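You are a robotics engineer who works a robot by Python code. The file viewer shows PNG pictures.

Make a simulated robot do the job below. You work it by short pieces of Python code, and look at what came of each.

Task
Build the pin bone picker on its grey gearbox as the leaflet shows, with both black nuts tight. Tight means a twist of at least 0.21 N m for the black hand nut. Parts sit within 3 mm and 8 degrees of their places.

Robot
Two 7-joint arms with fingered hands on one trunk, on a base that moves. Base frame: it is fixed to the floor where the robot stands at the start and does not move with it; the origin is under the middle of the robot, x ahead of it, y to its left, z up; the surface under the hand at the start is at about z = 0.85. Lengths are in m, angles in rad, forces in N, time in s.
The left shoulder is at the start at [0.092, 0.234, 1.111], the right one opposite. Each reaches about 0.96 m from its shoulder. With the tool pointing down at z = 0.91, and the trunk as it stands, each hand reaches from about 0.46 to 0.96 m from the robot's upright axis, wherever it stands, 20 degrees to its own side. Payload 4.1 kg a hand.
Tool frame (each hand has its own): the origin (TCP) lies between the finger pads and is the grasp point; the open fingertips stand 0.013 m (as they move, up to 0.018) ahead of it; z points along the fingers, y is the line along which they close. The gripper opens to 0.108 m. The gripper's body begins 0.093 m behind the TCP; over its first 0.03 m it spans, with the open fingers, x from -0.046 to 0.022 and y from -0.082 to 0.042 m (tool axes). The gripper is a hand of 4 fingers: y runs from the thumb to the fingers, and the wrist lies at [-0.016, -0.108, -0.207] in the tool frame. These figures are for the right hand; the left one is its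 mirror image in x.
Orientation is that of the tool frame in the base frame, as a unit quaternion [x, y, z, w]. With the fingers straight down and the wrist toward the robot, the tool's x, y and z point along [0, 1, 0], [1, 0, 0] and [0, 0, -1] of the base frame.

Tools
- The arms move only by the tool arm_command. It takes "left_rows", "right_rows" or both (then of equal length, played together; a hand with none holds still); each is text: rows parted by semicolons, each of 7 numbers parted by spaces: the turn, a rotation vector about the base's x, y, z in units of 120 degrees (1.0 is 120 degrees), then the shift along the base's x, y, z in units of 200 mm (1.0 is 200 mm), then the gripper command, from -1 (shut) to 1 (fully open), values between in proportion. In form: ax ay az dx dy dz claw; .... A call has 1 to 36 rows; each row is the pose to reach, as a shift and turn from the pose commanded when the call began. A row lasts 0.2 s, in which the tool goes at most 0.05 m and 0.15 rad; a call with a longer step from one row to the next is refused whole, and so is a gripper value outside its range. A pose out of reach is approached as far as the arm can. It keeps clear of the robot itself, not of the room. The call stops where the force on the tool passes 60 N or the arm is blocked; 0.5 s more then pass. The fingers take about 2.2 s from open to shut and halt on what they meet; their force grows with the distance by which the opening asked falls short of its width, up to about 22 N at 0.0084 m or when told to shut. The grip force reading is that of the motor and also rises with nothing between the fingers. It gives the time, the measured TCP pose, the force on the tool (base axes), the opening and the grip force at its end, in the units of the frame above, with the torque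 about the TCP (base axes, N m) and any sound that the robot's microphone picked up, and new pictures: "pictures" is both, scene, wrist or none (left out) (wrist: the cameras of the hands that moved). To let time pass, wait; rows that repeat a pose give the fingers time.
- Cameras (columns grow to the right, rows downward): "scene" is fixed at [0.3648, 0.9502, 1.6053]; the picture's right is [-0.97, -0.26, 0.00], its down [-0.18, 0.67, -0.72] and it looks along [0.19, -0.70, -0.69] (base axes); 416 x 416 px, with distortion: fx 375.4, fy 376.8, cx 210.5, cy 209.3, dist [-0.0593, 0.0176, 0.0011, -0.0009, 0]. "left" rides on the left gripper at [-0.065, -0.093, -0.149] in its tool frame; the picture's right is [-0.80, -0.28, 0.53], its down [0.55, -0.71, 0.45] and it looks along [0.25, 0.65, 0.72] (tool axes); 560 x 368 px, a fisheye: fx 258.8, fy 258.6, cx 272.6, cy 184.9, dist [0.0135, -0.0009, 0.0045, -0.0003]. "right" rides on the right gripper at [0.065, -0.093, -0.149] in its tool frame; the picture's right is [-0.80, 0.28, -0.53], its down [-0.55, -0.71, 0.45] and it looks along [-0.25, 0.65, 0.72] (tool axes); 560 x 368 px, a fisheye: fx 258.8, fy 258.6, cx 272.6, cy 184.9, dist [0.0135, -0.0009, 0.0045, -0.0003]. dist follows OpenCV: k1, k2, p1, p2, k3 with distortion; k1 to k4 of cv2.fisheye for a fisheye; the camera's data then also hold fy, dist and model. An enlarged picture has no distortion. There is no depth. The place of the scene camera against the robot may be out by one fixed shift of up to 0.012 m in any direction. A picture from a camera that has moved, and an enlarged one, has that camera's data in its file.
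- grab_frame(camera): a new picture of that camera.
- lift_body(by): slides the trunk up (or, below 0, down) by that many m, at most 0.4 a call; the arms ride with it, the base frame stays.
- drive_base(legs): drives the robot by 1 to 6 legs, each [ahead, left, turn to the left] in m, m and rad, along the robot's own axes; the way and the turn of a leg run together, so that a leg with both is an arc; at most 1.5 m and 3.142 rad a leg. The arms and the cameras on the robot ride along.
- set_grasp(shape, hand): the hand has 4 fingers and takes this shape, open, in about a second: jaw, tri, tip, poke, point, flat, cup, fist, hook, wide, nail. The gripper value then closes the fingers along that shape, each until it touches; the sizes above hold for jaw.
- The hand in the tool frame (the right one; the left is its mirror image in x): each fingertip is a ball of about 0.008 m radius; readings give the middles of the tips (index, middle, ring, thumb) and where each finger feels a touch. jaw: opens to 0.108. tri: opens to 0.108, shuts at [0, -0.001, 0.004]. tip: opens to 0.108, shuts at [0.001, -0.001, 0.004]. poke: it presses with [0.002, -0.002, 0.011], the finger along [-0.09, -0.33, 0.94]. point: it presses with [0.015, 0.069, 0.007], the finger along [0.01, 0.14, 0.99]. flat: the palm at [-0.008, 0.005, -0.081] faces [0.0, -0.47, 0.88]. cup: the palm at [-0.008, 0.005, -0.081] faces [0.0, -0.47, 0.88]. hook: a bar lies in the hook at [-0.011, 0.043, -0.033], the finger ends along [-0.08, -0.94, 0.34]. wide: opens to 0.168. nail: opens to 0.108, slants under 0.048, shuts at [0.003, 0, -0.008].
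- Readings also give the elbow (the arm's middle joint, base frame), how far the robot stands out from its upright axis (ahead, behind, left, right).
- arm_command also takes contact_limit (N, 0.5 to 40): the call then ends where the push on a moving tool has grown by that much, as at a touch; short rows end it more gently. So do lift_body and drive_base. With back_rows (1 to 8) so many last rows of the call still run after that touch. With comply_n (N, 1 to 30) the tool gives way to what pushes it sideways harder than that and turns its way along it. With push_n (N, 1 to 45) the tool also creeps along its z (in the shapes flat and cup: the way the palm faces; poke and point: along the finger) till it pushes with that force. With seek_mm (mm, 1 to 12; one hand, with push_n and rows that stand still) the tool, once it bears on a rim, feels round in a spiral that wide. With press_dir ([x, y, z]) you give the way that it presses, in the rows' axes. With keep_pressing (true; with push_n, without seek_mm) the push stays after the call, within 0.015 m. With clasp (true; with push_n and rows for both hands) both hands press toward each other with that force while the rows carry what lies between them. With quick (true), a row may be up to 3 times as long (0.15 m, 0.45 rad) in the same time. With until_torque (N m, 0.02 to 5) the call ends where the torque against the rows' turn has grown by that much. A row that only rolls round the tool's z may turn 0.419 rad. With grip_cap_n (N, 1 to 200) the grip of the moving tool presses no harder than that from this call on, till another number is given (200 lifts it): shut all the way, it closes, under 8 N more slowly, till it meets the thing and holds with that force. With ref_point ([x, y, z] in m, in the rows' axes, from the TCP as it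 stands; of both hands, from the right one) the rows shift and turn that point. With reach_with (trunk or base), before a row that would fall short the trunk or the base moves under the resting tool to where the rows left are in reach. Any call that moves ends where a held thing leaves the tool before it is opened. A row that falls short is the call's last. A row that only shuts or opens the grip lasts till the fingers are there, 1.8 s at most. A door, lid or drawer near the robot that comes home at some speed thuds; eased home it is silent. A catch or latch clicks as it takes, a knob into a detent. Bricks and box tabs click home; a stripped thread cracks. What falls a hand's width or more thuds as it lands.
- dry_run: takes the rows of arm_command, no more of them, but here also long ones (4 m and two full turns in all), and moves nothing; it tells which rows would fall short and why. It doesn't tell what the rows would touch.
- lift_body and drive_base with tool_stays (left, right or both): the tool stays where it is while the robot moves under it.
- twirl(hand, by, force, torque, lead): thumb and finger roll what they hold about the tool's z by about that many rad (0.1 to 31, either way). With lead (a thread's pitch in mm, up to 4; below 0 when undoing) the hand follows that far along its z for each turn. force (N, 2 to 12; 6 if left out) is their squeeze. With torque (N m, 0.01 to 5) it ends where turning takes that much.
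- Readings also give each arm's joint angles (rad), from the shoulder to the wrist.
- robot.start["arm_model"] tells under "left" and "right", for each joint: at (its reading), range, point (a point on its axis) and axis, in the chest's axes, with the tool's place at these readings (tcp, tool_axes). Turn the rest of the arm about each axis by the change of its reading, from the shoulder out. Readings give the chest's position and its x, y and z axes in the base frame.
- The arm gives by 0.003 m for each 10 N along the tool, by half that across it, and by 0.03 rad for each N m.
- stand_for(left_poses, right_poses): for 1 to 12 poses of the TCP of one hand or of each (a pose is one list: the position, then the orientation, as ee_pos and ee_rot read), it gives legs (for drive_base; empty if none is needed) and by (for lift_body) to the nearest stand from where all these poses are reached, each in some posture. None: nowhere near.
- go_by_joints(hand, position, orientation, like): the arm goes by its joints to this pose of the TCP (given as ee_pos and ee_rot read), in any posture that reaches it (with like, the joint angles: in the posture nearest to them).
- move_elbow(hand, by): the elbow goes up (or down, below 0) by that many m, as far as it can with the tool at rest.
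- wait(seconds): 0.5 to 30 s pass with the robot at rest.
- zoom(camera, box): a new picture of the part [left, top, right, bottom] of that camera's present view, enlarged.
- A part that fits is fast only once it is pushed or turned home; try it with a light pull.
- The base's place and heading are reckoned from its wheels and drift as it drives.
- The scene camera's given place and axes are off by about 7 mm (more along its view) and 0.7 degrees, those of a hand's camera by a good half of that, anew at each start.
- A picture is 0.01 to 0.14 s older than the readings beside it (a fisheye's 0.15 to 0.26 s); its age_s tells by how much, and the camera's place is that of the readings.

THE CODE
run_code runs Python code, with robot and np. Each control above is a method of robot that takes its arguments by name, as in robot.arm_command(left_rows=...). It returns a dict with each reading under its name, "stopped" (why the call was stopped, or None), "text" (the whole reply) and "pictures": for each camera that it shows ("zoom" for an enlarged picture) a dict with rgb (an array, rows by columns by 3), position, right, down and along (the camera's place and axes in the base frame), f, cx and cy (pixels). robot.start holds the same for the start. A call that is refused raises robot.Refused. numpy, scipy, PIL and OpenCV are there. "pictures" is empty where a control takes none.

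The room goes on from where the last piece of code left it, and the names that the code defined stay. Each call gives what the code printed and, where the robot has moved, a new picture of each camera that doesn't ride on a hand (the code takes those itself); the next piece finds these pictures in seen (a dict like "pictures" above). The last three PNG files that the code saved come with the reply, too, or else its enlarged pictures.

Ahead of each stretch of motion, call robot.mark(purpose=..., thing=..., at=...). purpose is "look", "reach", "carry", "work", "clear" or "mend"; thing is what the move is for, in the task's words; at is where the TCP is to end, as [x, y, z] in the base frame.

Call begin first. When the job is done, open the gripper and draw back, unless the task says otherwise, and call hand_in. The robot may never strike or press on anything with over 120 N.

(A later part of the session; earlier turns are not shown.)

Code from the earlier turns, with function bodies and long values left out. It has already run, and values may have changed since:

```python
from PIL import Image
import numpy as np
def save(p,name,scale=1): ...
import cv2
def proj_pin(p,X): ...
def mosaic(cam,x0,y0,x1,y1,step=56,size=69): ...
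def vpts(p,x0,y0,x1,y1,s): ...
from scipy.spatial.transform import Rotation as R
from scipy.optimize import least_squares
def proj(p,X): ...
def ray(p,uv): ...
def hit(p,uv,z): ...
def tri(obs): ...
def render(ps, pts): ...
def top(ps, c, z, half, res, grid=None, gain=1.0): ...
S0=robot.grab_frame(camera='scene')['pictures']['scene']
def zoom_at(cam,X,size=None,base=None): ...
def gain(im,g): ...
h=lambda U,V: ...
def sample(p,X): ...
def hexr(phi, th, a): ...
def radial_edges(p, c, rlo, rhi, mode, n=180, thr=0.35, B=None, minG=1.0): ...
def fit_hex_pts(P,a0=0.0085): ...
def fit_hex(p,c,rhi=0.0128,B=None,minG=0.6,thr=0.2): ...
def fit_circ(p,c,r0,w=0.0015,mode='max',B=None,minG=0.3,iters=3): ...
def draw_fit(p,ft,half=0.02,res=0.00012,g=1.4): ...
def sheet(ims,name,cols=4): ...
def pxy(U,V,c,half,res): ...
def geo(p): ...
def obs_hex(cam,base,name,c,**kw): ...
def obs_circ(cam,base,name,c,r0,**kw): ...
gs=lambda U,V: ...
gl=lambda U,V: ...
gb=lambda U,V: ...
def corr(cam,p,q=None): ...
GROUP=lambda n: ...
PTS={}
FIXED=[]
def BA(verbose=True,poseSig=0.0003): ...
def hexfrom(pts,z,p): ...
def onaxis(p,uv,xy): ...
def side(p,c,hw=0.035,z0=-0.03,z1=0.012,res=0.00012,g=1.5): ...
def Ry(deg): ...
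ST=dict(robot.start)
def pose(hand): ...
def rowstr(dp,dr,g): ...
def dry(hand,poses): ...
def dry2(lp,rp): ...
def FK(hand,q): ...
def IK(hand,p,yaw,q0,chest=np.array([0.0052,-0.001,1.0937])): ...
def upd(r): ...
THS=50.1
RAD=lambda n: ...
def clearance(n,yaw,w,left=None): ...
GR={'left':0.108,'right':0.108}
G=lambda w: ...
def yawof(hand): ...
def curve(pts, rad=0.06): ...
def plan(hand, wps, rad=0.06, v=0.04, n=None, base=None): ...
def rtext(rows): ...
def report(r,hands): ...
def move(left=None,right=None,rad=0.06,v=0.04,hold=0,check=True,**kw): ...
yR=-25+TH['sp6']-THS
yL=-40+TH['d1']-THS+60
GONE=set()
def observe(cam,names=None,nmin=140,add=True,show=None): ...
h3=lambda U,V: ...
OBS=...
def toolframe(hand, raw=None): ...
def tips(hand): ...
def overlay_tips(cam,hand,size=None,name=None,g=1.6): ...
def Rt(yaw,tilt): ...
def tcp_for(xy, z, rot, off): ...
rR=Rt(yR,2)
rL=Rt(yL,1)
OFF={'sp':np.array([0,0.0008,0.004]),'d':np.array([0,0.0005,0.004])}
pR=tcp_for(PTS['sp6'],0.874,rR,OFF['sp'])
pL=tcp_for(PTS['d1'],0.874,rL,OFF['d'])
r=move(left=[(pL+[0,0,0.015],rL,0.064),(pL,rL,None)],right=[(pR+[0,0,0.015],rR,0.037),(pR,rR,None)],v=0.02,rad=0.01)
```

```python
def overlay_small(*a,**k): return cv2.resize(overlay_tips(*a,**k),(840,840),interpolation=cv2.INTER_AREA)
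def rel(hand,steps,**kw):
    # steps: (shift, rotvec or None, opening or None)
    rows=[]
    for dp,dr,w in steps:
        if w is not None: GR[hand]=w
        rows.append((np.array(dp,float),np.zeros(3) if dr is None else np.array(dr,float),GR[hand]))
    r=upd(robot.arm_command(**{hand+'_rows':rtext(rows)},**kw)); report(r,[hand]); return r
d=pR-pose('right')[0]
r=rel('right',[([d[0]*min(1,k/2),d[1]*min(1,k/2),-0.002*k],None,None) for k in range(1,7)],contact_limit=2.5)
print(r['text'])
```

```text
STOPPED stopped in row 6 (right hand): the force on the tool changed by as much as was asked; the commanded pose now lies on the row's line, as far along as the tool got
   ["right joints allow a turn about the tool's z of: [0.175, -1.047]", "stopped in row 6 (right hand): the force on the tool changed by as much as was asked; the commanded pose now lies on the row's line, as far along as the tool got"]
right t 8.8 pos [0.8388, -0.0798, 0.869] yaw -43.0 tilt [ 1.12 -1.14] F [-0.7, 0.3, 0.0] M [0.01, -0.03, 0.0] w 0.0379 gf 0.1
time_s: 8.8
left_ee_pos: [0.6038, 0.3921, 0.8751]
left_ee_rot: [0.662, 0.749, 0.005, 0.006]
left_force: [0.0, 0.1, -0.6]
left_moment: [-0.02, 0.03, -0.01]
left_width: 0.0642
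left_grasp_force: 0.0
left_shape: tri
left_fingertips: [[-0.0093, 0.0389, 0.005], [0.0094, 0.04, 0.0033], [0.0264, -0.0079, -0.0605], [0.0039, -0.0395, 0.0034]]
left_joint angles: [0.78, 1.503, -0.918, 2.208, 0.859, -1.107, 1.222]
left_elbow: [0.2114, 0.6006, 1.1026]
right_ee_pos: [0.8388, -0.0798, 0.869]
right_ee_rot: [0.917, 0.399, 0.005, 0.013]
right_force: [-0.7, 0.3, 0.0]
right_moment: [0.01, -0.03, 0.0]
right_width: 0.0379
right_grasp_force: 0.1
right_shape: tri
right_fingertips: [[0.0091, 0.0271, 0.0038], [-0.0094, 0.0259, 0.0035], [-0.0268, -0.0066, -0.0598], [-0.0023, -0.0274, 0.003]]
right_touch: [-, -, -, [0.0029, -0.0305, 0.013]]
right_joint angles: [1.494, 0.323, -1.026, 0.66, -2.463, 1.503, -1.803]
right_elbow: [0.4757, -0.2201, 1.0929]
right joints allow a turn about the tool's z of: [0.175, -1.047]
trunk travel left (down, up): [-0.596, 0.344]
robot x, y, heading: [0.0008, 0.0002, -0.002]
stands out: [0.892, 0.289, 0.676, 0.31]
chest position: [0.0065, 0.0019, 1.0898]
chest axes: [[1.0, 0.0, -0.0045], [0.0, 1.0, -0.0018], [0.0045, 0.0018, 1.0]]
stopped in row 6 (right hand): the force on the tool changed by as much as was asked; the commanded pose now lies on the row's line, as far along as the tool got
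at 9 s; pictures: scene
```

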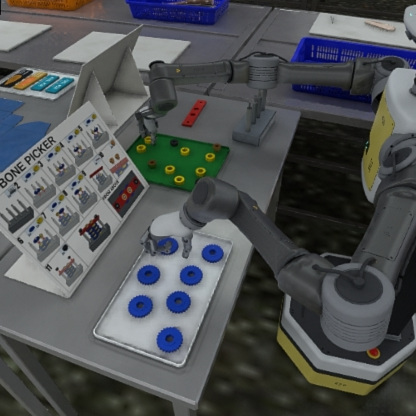

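```python
p0,r0=pose('right'); dr=(Ry(yR)*r0.inv()).as_rotvec(); pR=tcp_for(PTS['sp6'],0.8683,Ry(yR),OFF['sp']); d=pR-p0
r=rel('right',[(d,dr,None),(d,dr,0.0)],grip_cap_n=8)
print(r['right_fingertips'],r.get('right_touch'))
sheet([overlay_small('right','right',110),overlay_small('scene','right')],'a.png',2)
```

```text
["right joints allow a turn about the tool's z of: [0.175, -1.047]"]
right t 10.1 pos [0.8389, -0.0789, 0.8671] yaw -43.1 tilt [0.32 0.14] F [-1.2, -0.1, 2.2] M [0.02, 0.03, -0.03] w 0.0245 gf 7.1
[[0.009, 0.0195, 0.0051], [-0.0084, 0.0186, 0.0035], [-0.0268, -0.0066, -0.0598], [-0.001, -0.0228, 0.0024]] [[0.0056, 0.0141, 0.0045], [-0.006, 0.0129, 0.0045], None, [0.0015, -0.0202, 0.0084]]
at 10 s; pictures: scene, a.png
```

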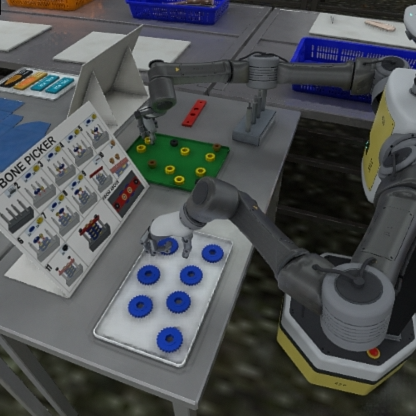

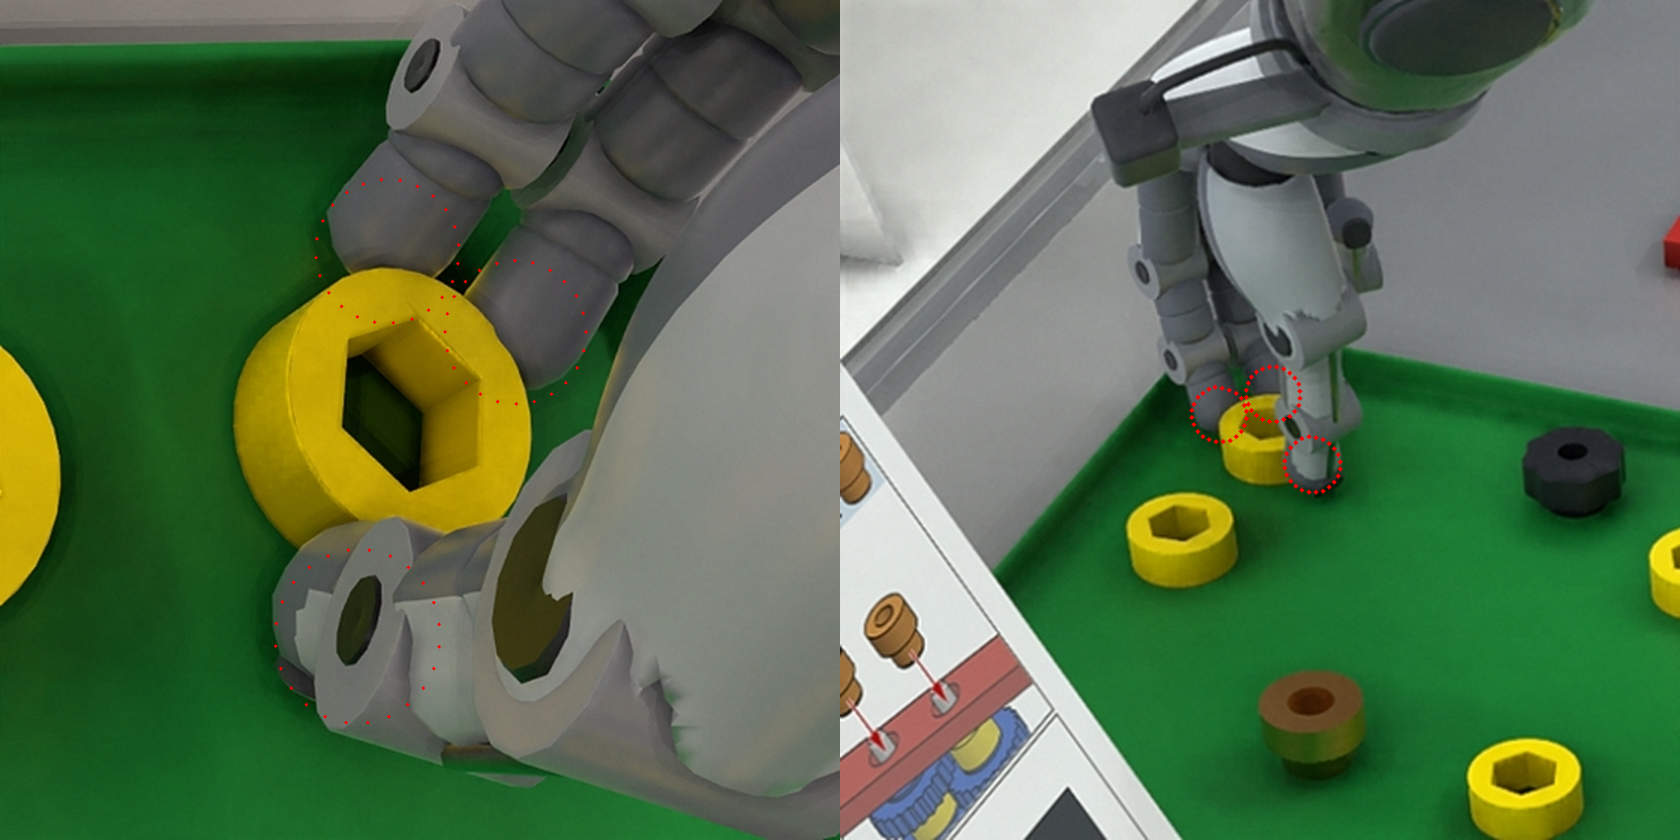

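```python
HELD={}
def fit6(p,c,B,th,af=0.0166,od=0.030,sigz=None,c0=None,sigt=None):
    c=np.array(c,float); B=B.copy(); th=np.radians(th)
    for it in range(4):
        w=0.0008 if it<2 else 0.0005
        P1=radial_edges(p,c,lambda ph:hexr(ph,th,af/2)-w,lambda ph:hexr(ph,th,af/2)+w,'max',B=B,minG=0.5)
        P2=radial_edges(p,c,od/2-w,od/2+w,'max',B=B,minG=0.5)
        D=[(c+P@B[:,:2].T)-p['position'] for P in (P1,P2)]
        def f(q):
            cc=c+q[:3]*1e-3; Bn=B@R.from_rotvec([q[3],q[4],0]).as_matrix(); o=[]
            for k,d in enumerate(D):
                X=(p['position']+d*(np.dot(cc-p['position'],Bn[:,2])/(d@Bn[:,2]))[:,None]-cc)@Bn[:,:2]; rr=np.hypot(*X.T)
                o.append((rr*np.cos(((np.arctan2(X[:,1],X[:,0])-q[5])%(np.pi/3))-np.pi/6)-af/2)*1e3+q[6] if k==0 else (rr-od/2)*1e3-q[6])
            o.append([q[6]*0.3])
            return np.concatenate(o)
        s=least_squares(f,[0,0,0,0,0,th,0],loss='cauchy',f_scale=0.15 if it<2 else 0.06,x_scale=[1,1,1,.05,.05,.05,.1]); q=s.x
        c=c+q[:3]*1e-3; B=B@R.from_rotvec([q[3],q[4],0]).as_matrix(); th=q[5]
    return dict(c=c,B=B,th=np.degrees(th),n=int(np.sum(np.abs(s.fun)<0.12)),bias=q[6])
def inhand(hand,name,ztop=None,show=None):
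    # ztop: world height of the part's top, if known (still lying on the tray)
    p0,M=toolframe(hand); raw=robot.grab_frame(camera=hand)['pictures'][hand]
    if ztop is not None: c=np.r_[p0[:2],ztop]
    else: c=p0+M@HELD[hand]['c']
    p=corr(hand,zoom_at(hand,c,base=corr(hand,raw)))
    ft=fit_hex(p,c,thr=0.5 if name[0]=='s' else 0.3); f6=fit6(p,ft['c'],np.eye(3),ft['th'])
    ct=M.T@(ft['c']-p0); c6=M.T@(f6['c']-p0); n6=f6['B'][:,2]
    print(' inhand',name,'plane fit',(ct*1e3).round(2),'rel angle %.1f'%((ft['th']-yawof(hand))%60),'af %.2f'%(ft['af']*1e3),ft['n'],'| free fit',(c6*1e3).round(2),'tilt',np.degrees(n6[:2]).round(1),'ang %.1f'%((f6['th']-yawof(hand))%60),f6['n'],'bias %.2f'%f6['bias'])
    HELD[hand]=dict(name=name,c=ct,ang=(ft['th']-yawof(hand))%60,c6=c6,n6=M.T@n6,ang6=(f6['th']-yawof(hand))%60)
    return p,ft
p,ft=inhand('right','sp6',ztop=PTS['sp6'][2]); imR=draw_fit(p,ft,0.03,0.00012)
pL=tcp_for(PTS['d1'],0.869,Ry(yL),OFF['d']); p0,r0=pose('left'); d=pL-p0; dr=(Ry(yL)*r0.inv()).as_rotvec()
r=rel('left',[(d*[1,1,0.6],dr,None),(d,dr,None),(d,dr,0.0)],grip_cap_n=8)
print(r['left_fingertips'],r.get('left_touch'))
p,ft=inhand('left','d1',ztop=PTS['d1'][2])
sheet([imR,draw_fit(p,ft,0.03,0.00012),overlay_small('left','left',130)],'a.png',2)
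```

```text
inhand sp6 plane fit [2.38 1.26 0.06] rel angle 16.3 af 16.44 150 | free fit [1.84 2.11 1.36] tilt [0.2 0.7] ang 16.1 240 bias 0.09
   ["left joints allow a turn about the tool's z of: [3.84, -1.92]"]
left t 13.6 pos [0.6034, 0.3929, 0.8694] yaw 6.5 tilt [ 0.18 -0.31] F [0.6, 0.3, 0.8] M [0.03, 0.02, 0.03] w 0.0 gf 8.1
[[-0.0092, 0.0048, 0.0051], [0.0086, 0.0032, 0.0039], [0.0264, -0.0079, -0.0605], [-0.0013, -0.0071, 0.0045]] None
 inhand d1 plane fit [ 0.58 -1.8   1.83] rel angle 43.5 af 20.23 65 | free fit [ 0.26 -1.73  1.28] tilt [ 0.4 -1.4] ang 55.9 93 bias 0.06
at 14 s; pictures: scene, a.png
```

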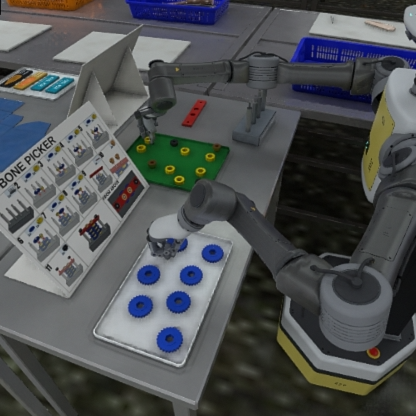

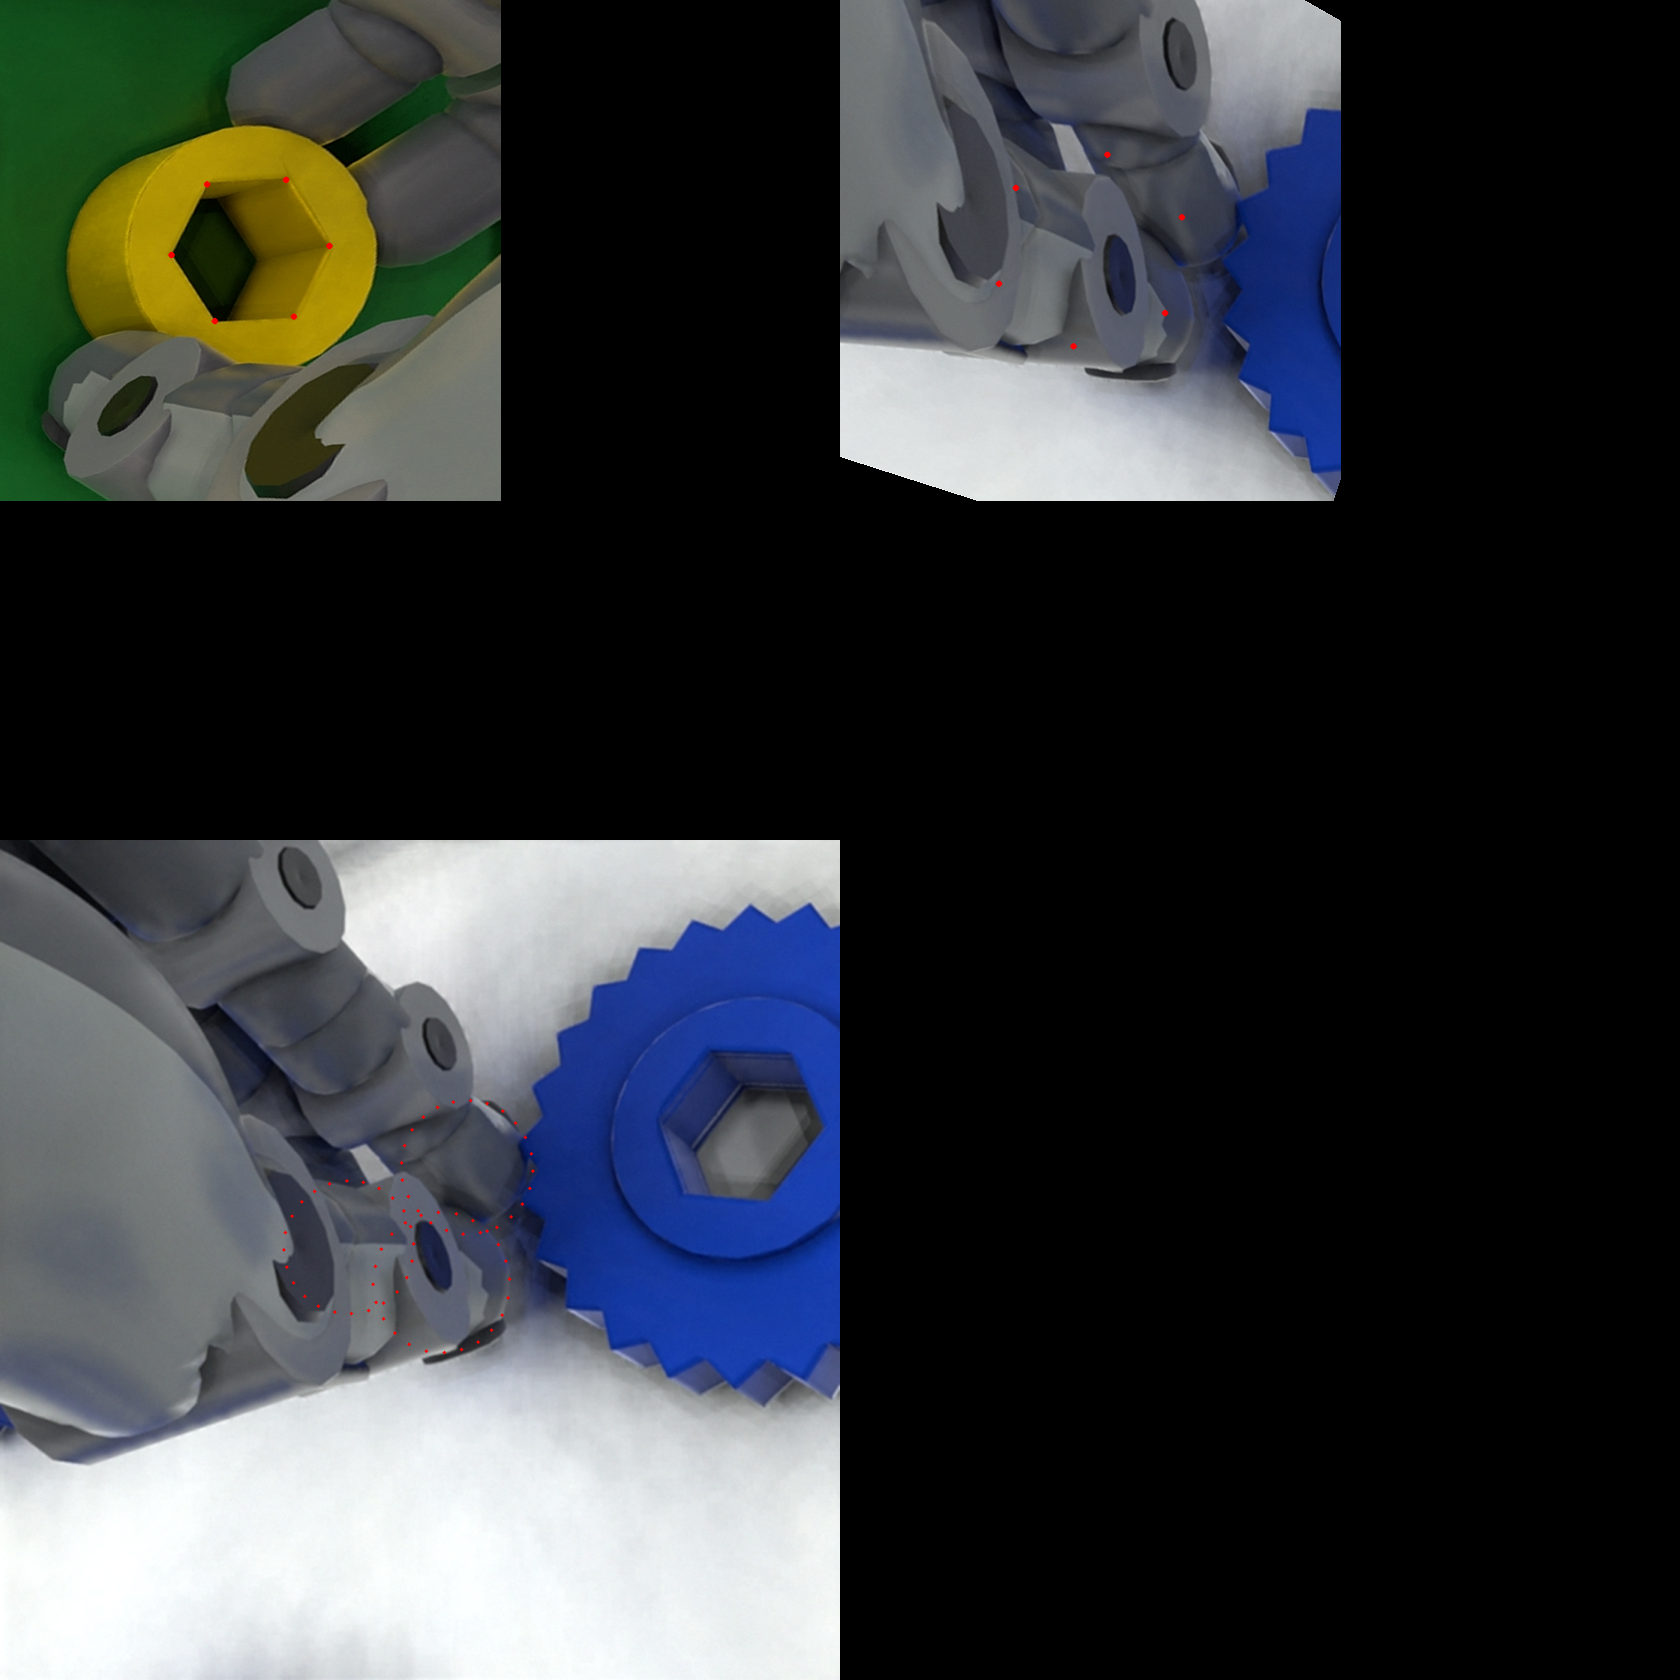

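```python
raw=robot.grab_frame(camera='left')['pictures']['left']; save(raw,'a.png',2)
c=np.array([0.609,0.349,0.8676]); pr=zoom_at('left',c,size=130,base=corr('left',raw)); p=corr('left',pr)
Image.fromarray(top(p,c[:2],c[2],0.045,0.0001,0.01,1.5)).save('b.png')
ps_=corr('scene',zoom_at('scene',(0.6,0.37,0.8676),base=corr('scene',S0))); save(ps_,'c.png',2)
```

```text
at 14 s; pictures: a.png, b.png, c.png
```

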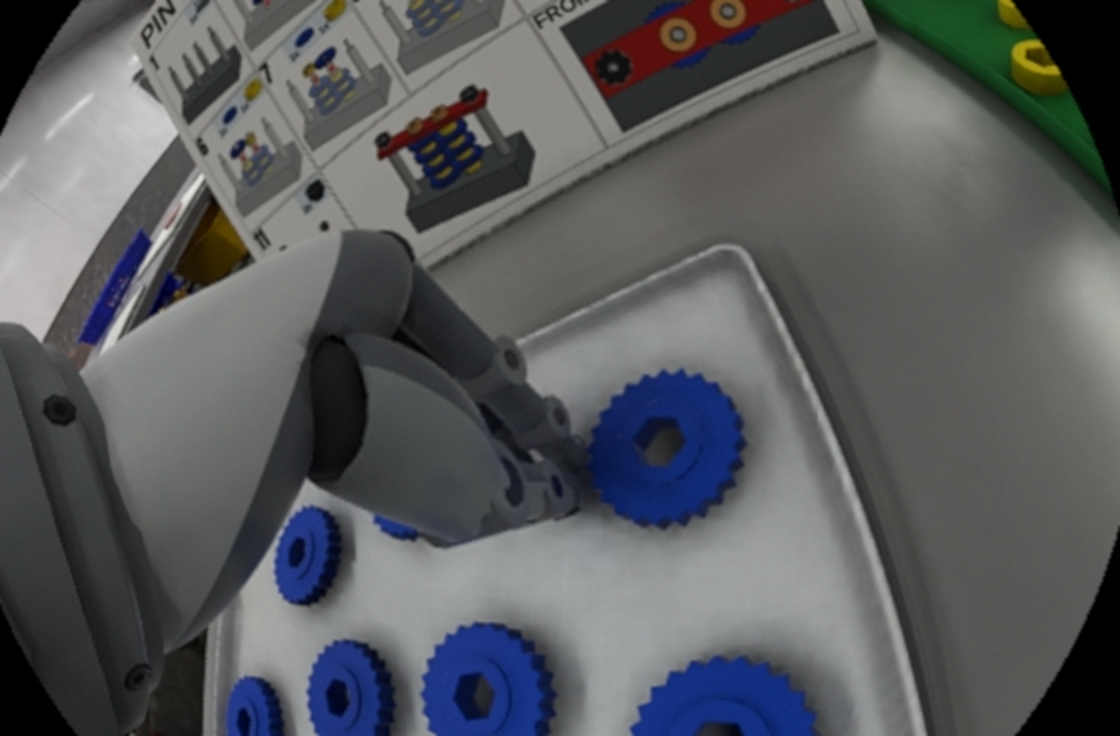

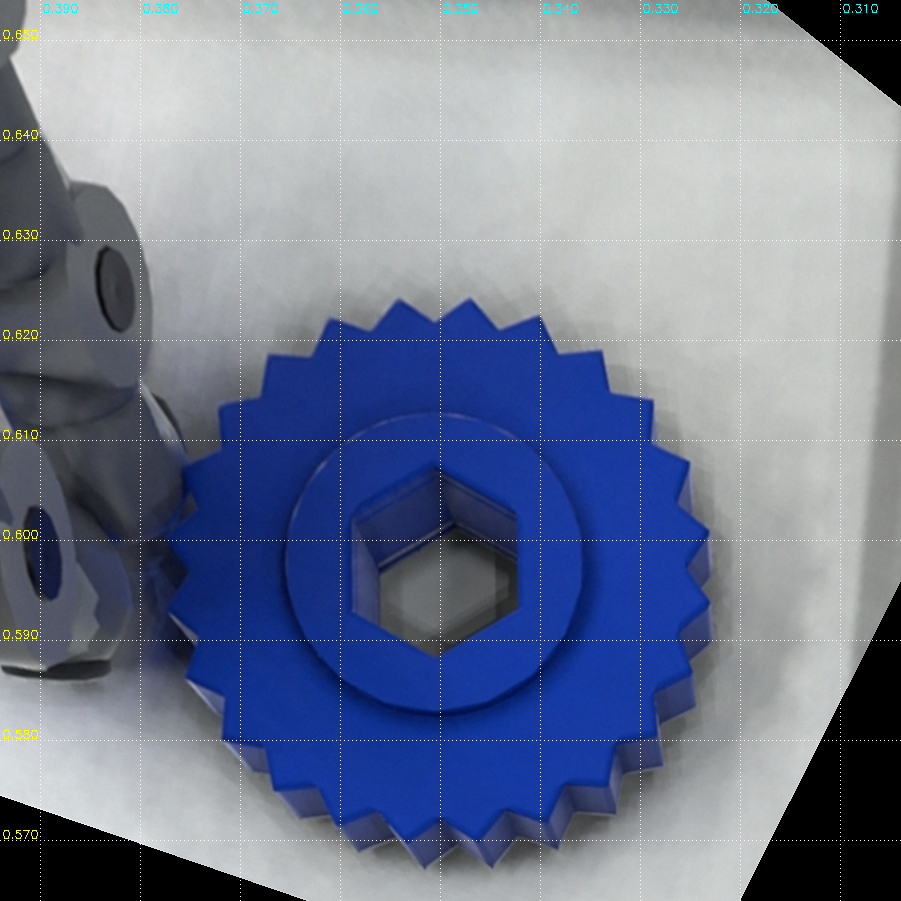

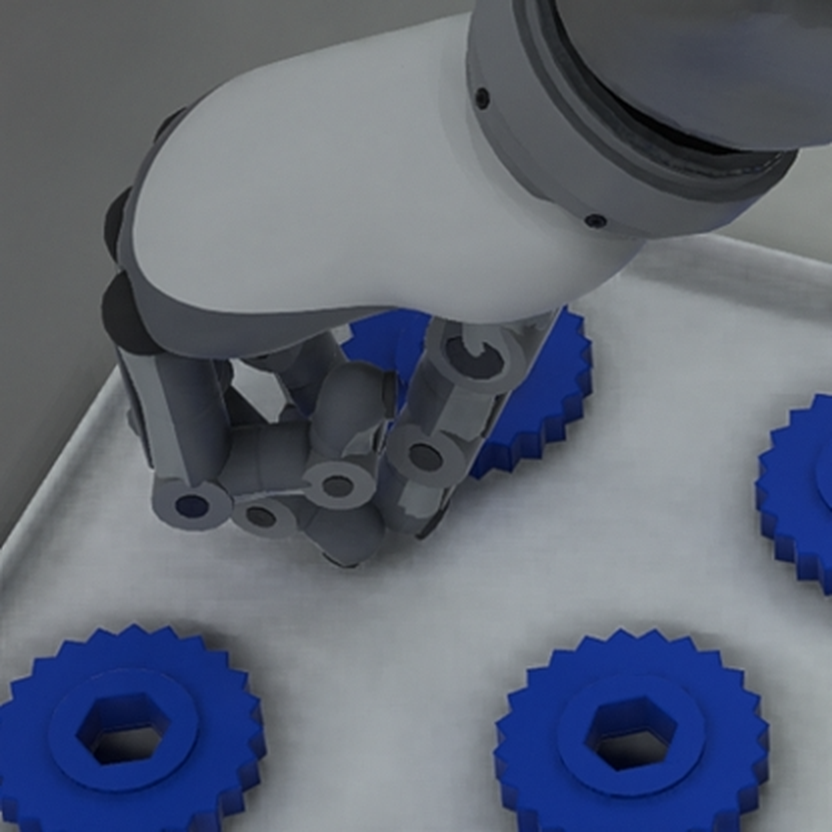

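```python
p,ft=inhand('right','sp6'); print(ST['right_fingertips'],ST['right_width'],ST['right_grasp_force'],ST.get('right_touch'),ST['right_ee_pos'])
c=np.array([0.598,0.3505,0.8676]); pr=zoom_at('left',c,base=corr('left',raw)); p=corr('left',pr); ft=fit_hex(p,c,thr=0.3); print(ft)
f6=fit6(p,ft['c'],np.eye(3),ft['th']); print(f6)
GONE|={'d1','sp6'}
o=observe('left',names=['d0','d2','d3','d4','d5','d6'],add=False)
```

```text
inhand sp6 plane fit [2.2  2.37 0.06] rel angle 14.9 af 16.37 133 | free fit [ 2.83  1.41 -1.4 ] tilt [ 0.4 -1.6] ang 14.5 217 bias 0.07
[[0.0087, 0.02, 0.0038], [-0.0106, 0.019, 0.004], [-0.0269, -0.0045, -0.071], [-0.001, -0.0193, 0.0026]] 0.0234 8.3 [[0.0063, 0.015, 0.004], [-0.0071, 0.013, 0.0034], None, [-0.0011, -0.0139, 0.0034]] [0.8389, -0.0791, 0.867]
{'c': array([0.5978, 0.3506, 0.8676]), 'th': np.float64(0.7283704017428824), 'af': np.float64(0.016663360582016156), 'n': 150, 'uv': array([261.9132, 269.0474])}
{'c': array([0.5984, 0.3508, 0.8666]), 'B': array([[ 0.9999, -0.    , -0.0104],
       [-0.    ,  1.    , -0.0014],
       [ 0.0104,  0.0014,  0.9999]]), 'th': np.float64(0.7341327069948069), 'n': 319, 'bias': np.float64(-0.07610492419663864)}
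   left d2 [0.94 0.22] 28.8 16.68 179
   left d4 [ 0.77 -0.15] 11.3 16.68 180
   left d5 [ 0.39 -0.22] 2.7 16.87 168
at 14 s; pictures: 247_zoom.png, 248_zoom.png, 249_zoom.png
```

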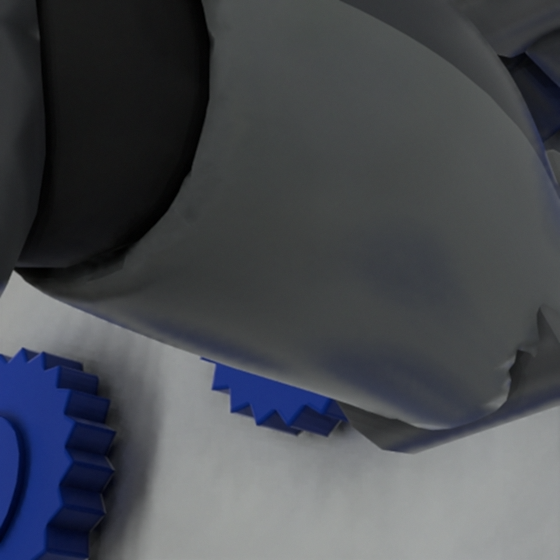

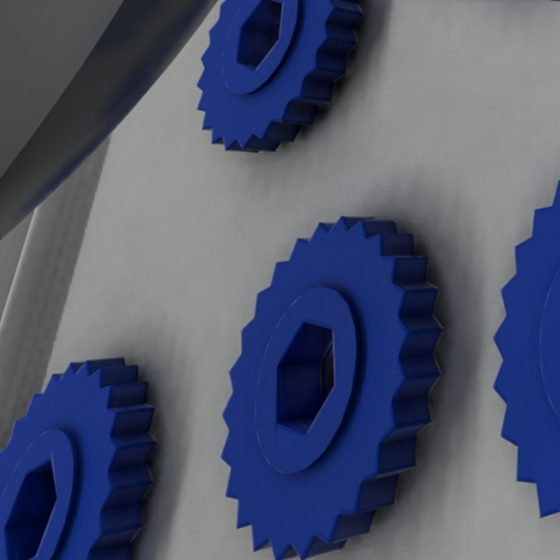

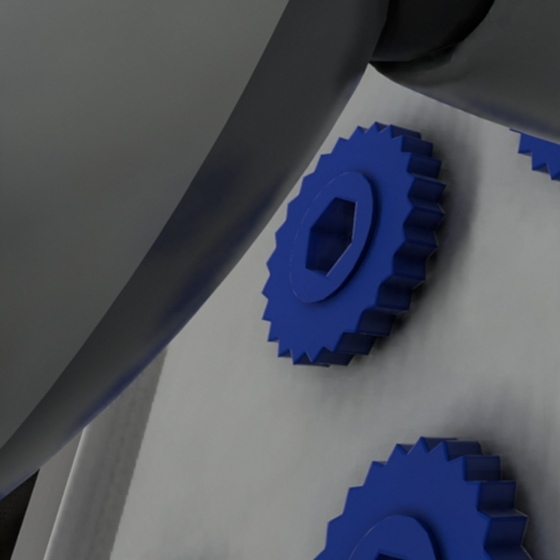

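```python
PTS['d1x']=np.array([0.5978,0.3506,0.8676]); yL=-40+0.7-THS+60
OFFL=np.array([0.002,0.0003,0.004])
pL=tcp_for(PTS['d1x'],0.873,Ry(yL),OFFL); p0=pose('left')[0]
robot.mark(purpose='mend',thing='blue disc',at=[float(pL[0]),float(pL[1]),0.867])
r=move(left=[(p0+[0,0.002,0.028],yawof('left'),0.02),(pL+[0,0,0.026],yL,0.066),(pL,yL,None)],rad=0.012,v=0.02,grip_cap_n=200)
print(r['left_fingertips'])
p0,M=toolframe('left'); print('disc in tool',M.T@(PTS['d1x']-p0)*1e3)
sheet([overlay_small('left','left',150),overlay_small('scene','left')],'a.png',2)
```

```text
["left joints allow a turn about the tool's z of: [3.491, -2.443]"]
left t 16.4 pos [0.5963, 0.3475, 0.8733] yaw -29.2 tilt [0.08 0.31] F [0.5, -0.9, 0.4] M [0.01, 0.01, 0.02] w 0.0639 gf 0.0
   err mm [-0.3 -1.5  0.3] rows 11
[[-0.0097, 0.0403, 0.0042], [0.0093, 0.0403, 0.0039], [0.0264, -0.0079, -0.0605], [0.0046, -0.041, 0.0027]]
disc in tool [ 3.4067 -0.1933  5.719 ]
at 16 s; pictures: scene, a.png
```

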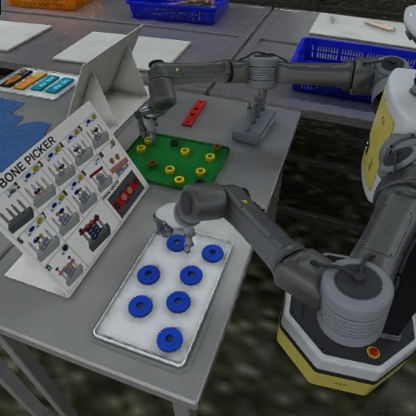

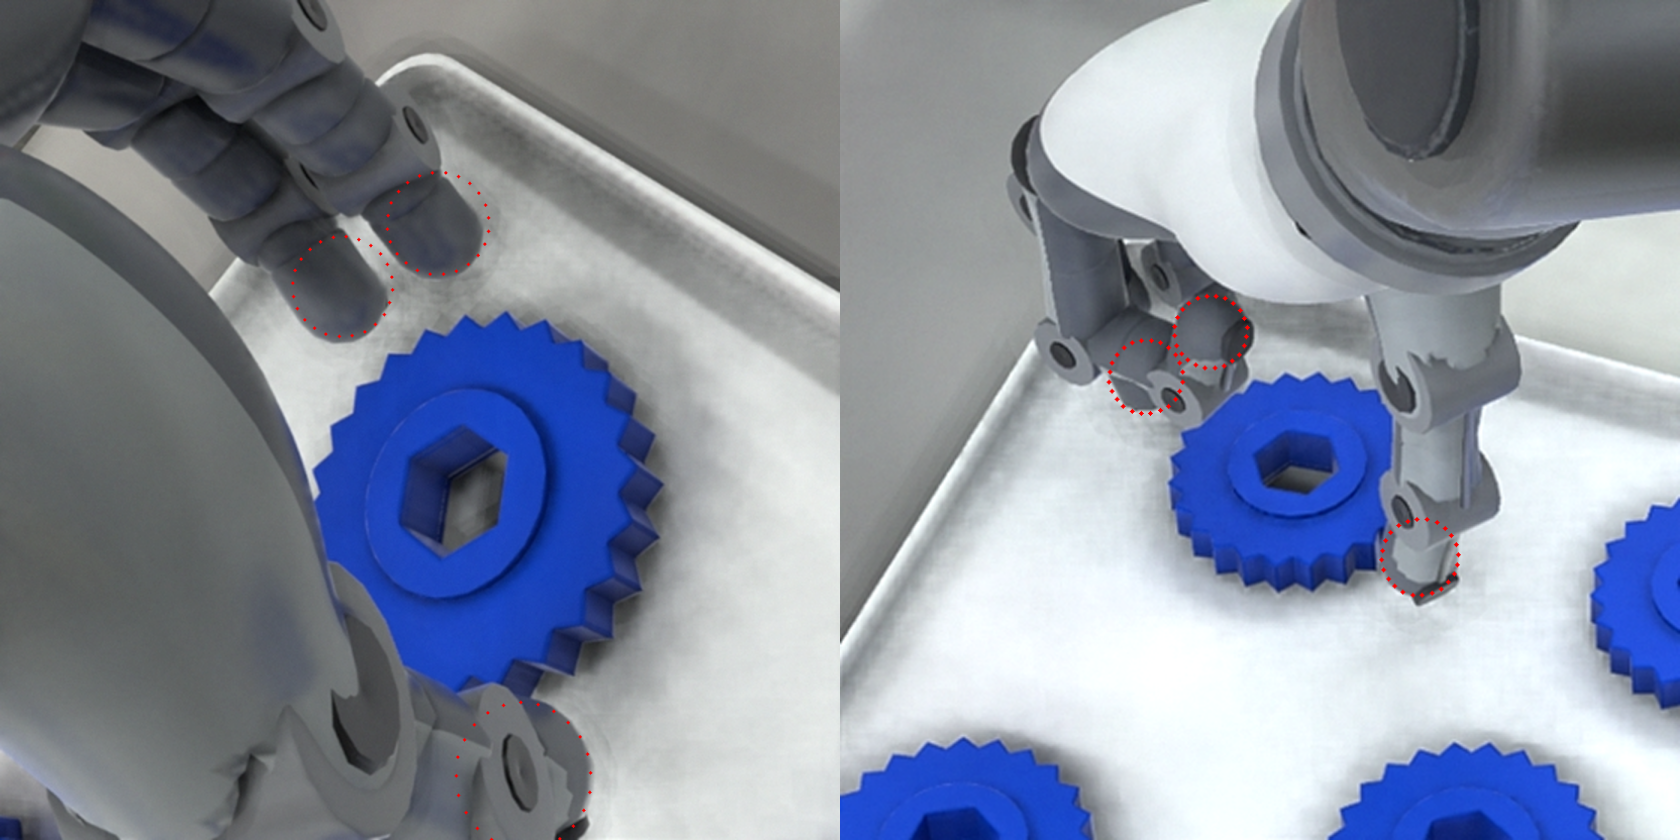

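```python
Z=[0,0,0]
r=rel('left',[([0,0,-0.003],None,None),([0,0,-0.005],None,None),([0,0,-0.005],None,None),([0,0,-0.005],None,0.056),([0,0,-0.005],None,0.051),([0,0,-0.005],None,0.047),([0,0,-0.005],None,0.047)],push_n=2.5)
print(r['left_fingertips'],r.get('left_touch'))
p,ft=inhand('left','d1',ztop=0.8676)
sheet([overlay_small('left','left',150),overlay_small('scene','left')],'a.png',2)
```

```text
["left joints allow a turn about the tool's z of: [3.491, -2.443]"]
left t 18.5 pos [0.5971, 0.3488, 0.8664] yaw -29.2 tilt [0.24 0.27] F [0.0, -0.2, 1.9] M [-0.08, -0.07, 0.0] w 0.0502 gf 9.1
[[-0.009, 0.0327, 0.0039], [0.009, 0.0341, 0.0035], [0.0269, -0.0062, -0.0702], [0.0023, -0.0313, 0.0027]] [[-0.0103, 0.0301, 0.0069], [0.0079, 0.0294, 0.0033], None, [0.0027, -0.0261, 0.0035]]
 inhand d1 plane fit [ 0.51  1.22 -1.2 ] rel angle 29.8 af 16.57 168 | free fit [ 0.93  1.79 -0.41] tilt [-0.1 -0.2] ang 29.8 323 bias -0.06
at 19 s; pictures: scene, a.png
```

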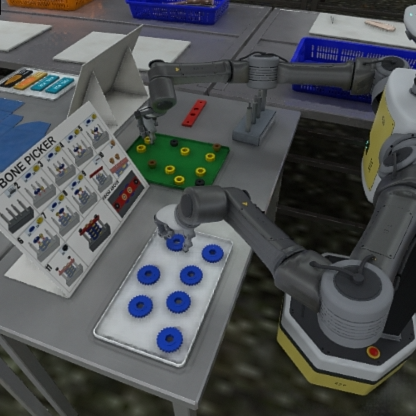

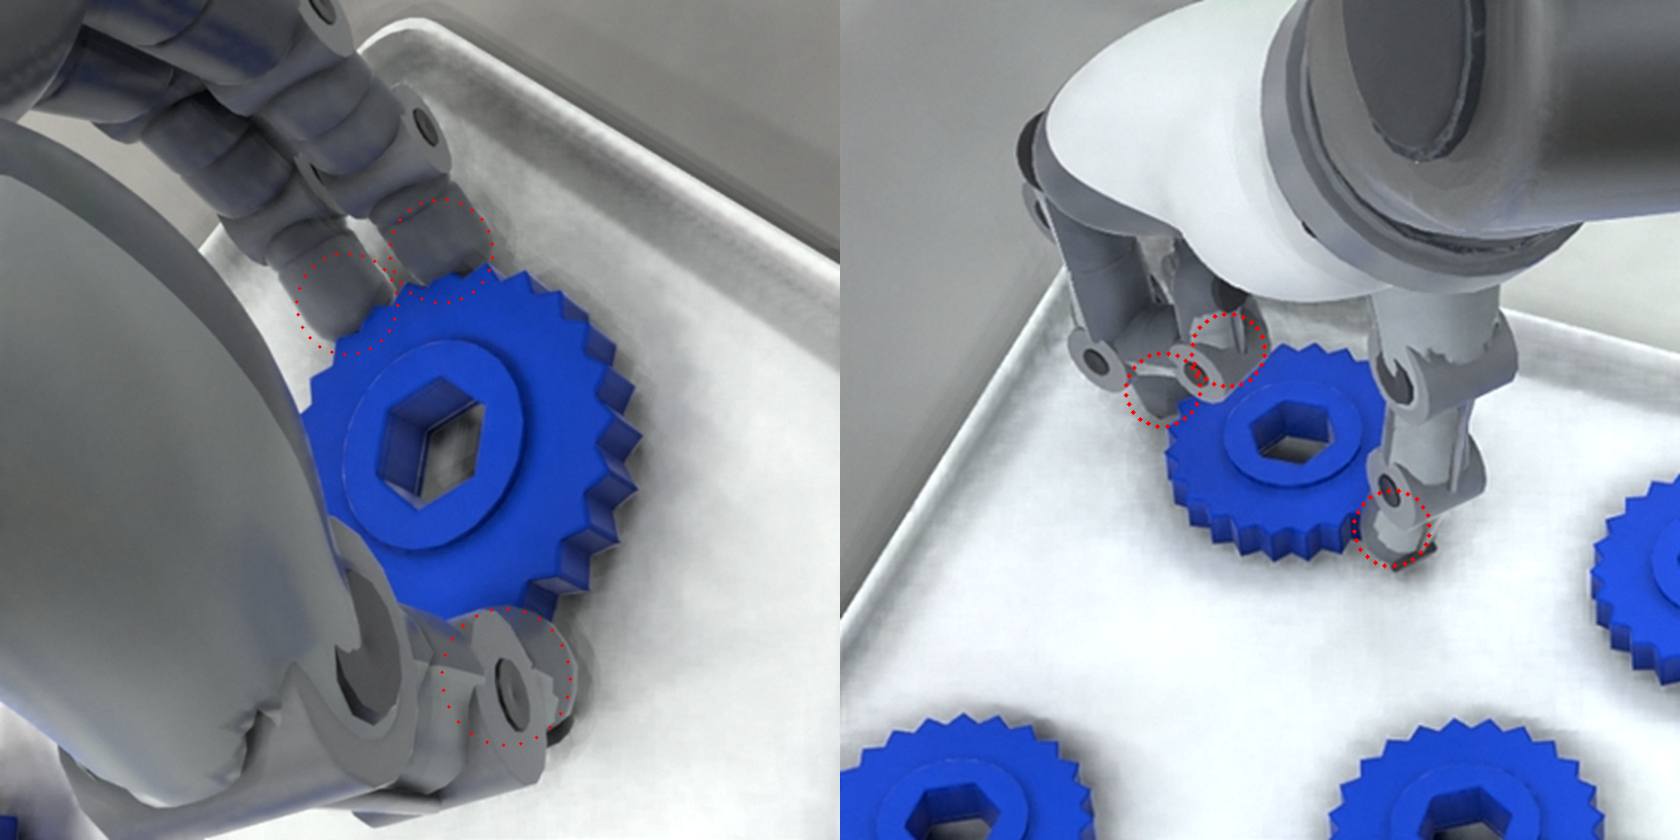

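```python
def place_yaw(hand,nom):
    y=THS-HELD[hand]['ang']; return y+60*round((nom-y)/60)
yR=place_yaw('right',-25); yL=place_yaw('left',-40); print(yR,yL)
pR=tcp_for(PTS['B'],1.045,Ry(yR),HELD['right']['c']); r0=pose('right')[0]; l0=pose('left')[0]
robot.mark(purpose='carry',thing='yellow spacer',at=[float(pR[0]),float(pR[1]),0.917])
r=move(right=[(r0+[0,0,0.06],yawof('right'),None),(np.array([0.62,-0.21,1.05]),-30,None),(pR,yR,None)],left=[(l0+[0,0,0.06],yawof('left'),None),(np.array([0.55,0.10,1.04]),-36,None)],rad=0.04)
print(r['right_fingertips'],r.get('right_touch'),r.get('left_touch'),r['right_joint angles'])
p,ft=inhand('right','sp6'); p,ft=inhand('left','d1')
R2=robot.grab_frame(camera='right')['pictures']['right']; L2=robot.grab_frame(camera='left')['pictures']['left']
save(R2,'a.png',2); save(L2,'b.png',2)
```

```text
-24.76574825422636 -39.71902015415479
   ["left joints allow a turn about the tool's z of: [3.665, -2.967]", "right joints allow a turn about the tool's z of: [5.061, -1.047]"]
left t 22.8 pos [0.5475, 0.0985, 1.0397] yaw -35.9 tilt [-0.26 -0.  ] F [0.2, -0.1, -0.5] M [0.03, -0.01, -0.01] w 0.0494 gf 6.3
right t 22.8 pos [0.4866, -0.2774, 1.0457] yaw -25.1 tilt [-0.16  0.04] F [0.5, -0.4, 0.4] M [0.01, -0.03, 0.01] w 0.023 gf 8.3
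   err mm [-2.5 -1.5 -0.3] rows 15
   err mm [ 1.2 -2.6  0.7] rows 15
[[0.01, 0.02, 0.0035], [-0.0096, 0.0169, 0.0032], [-0.0269, -0.0045, -0.071], [-0.001, -0.0193, 0.0026]] [[0.0079, 0.0158, 0.0034], [-0.0061, 0.0129, 0.0045], None, [0.0001, -0.0143, 0.0028]] [[-0.0069, 0.0266, 0.0044], [0.0086, 0.0281, 0.0043], None, [0.0032, -0.0272, 0.0031]] [1.496, 1.461, -0.935, 2.211, -1.759, 1.74, -1.663]
 inhand sp6 plane fit [ 2.3  -0.17  0.07] rel angle 14.8 af 16.48 142 | free fit [ 2.39 -0.2  -0.04] tilt [-0.8 -2.2] ang 15.5 256 bias -0.05
 inhand d1 plane fit [ 1.39  0.1  -1.19] rel angle 30.1 af 16.52 178 | free fit [1.98 0.9  0.06] tilt [0.4 0.2] ang 30.0 353 bias -0.06
at 23 s; pictures: scene, a.png, b.png
```

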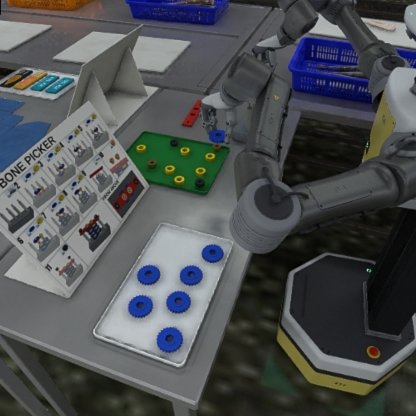

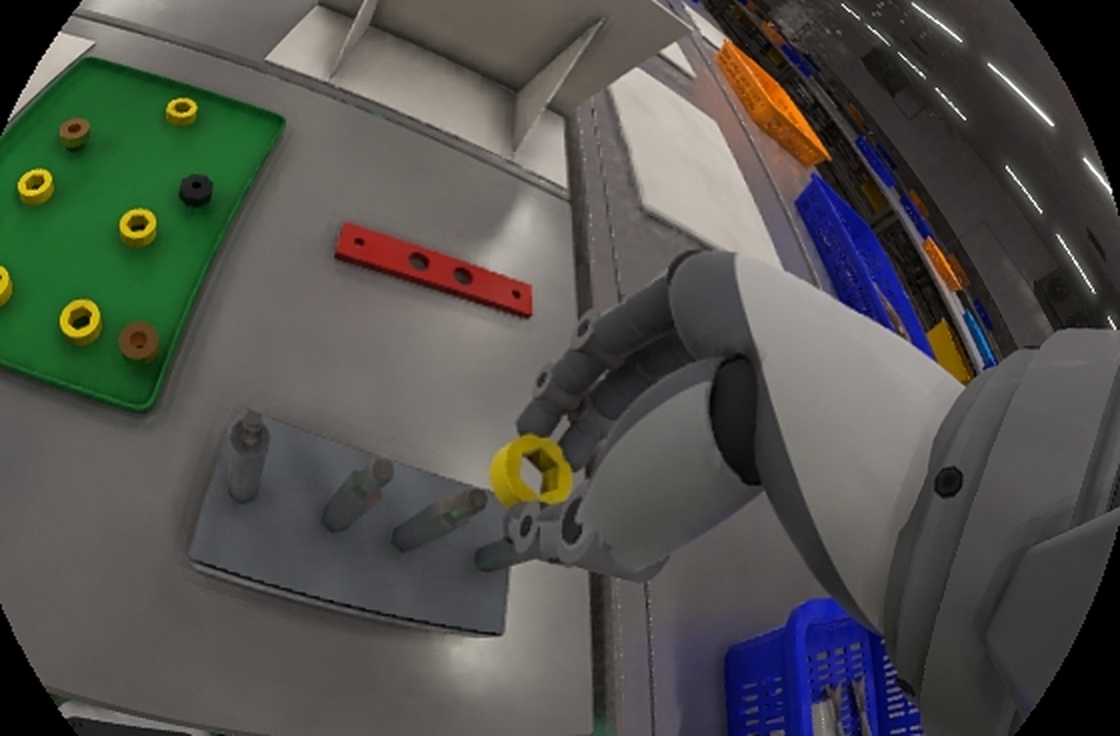

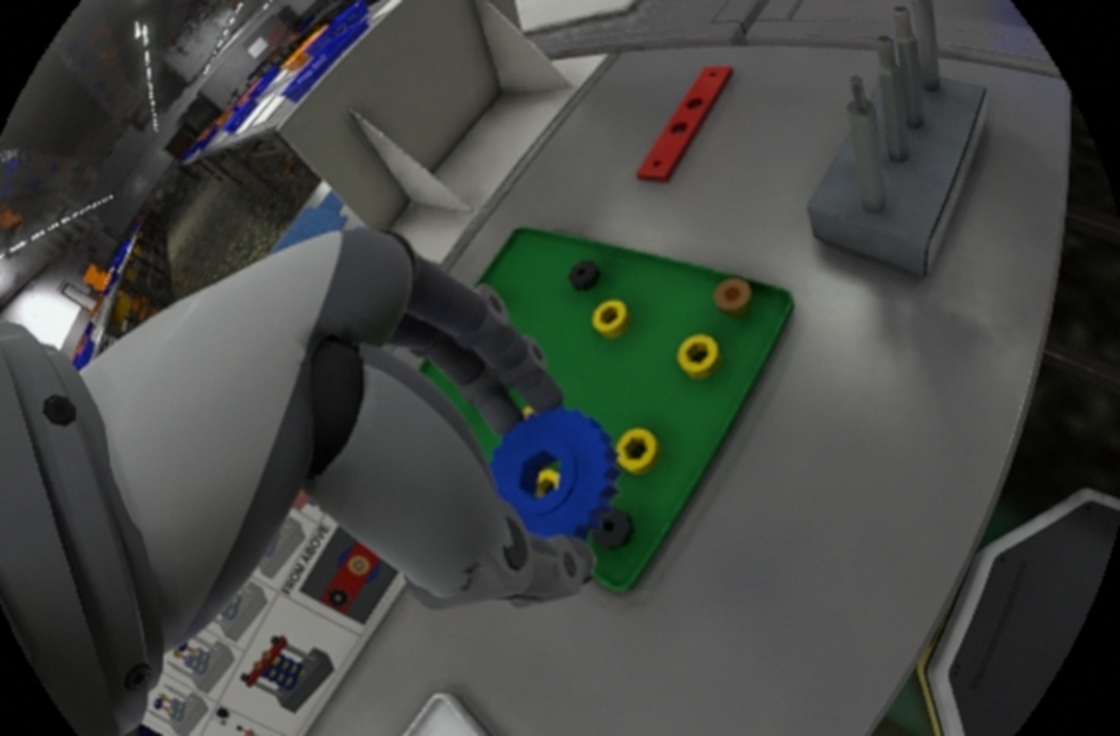

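```python
observe('right'); observe('left')
ims=[]; TOPS={}
for cam,raw in (('right',R2),('left',L2)):
    for n,r0 in (('A',0.0045),('B',0.0045),('studL',0.003)):
        pr=zoom_at(cam,PTS[n],base=corr(cam,raw)); p=corr(cam,pr); ft=fit_circ(p,PTS[n],r0,w=0.0008,minG=0.1,iters=4)
        print(cam,n,None if ft is None else (((ft['c']-PTS[n])*1e3).round(2),round(ft['d']*1e3,2),ft['n'])); TOPS[cam,n]=(pr,ft)
        if ft: ims.append(draw_fit(p,ft,0.012,0.00006,2.0))
sheet(ims,'a.png',3)
```

```text
right sp1 [0.87 1.62] 8.8 16.71 180
   right sp3 [0.84 1.95] 44.9 16.64 159
   right sp4 [0.91 1.73] 53.1 16.72 180
   right sp5 [0.89 2.1 ] 59.6 16.73 169
   right b0 [0.94 1.52] 0 12.74 178
   right b1 [0.93 2.09] 0 12.62 161
   right n1 [0.98 1.83] 0 8.71 180
   right h0 [1.03 1.68] 0 9.76 179
   right h3 [0.98 1.96] 0 9.82 180
   right h1 [1.13 1.69] 0 20.9 175
   right h2 [1.18 1.88] 0 20.89 167
   left sp0 [1.64 1.37] 18.3 16.66 180
   left sp1 [1.49 1.47] 8.7 16.67 180
   left sp4 [1.82 1.36] 53.0 16.64 180
   left b0 [1.6  1.38] 0 12.65 177
   left n0 [1.52 1.3 ] 0 8.66 180
   left n1 [1.63 1.51] 0 8.61 180
   left h0 [1.85 1.48] 0 9.57 167
   left h1 [1.78 1.65] 0 20.72 154
right A (array([0.88, 1.21, 0.  ]), np.float64(8.93), 119)
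right B (array([0.92, 1.21, 0.  ]), np.float64(8.9), 126)
right studL (array([0.2 , 1.13, 0.  ]), np.float64(7.79), 85)
left A (array([-0.03,  1.34,  0.  ]), np.float64(10.21), 75)
left B (array([-0.56,  0.88,  0.  ]), np.float64(7.91), 58)
left studL (array([-0.08,  1.44,  0.  ]), np.float64(6.69), 74)
at 23 s; pictures: a.png
```

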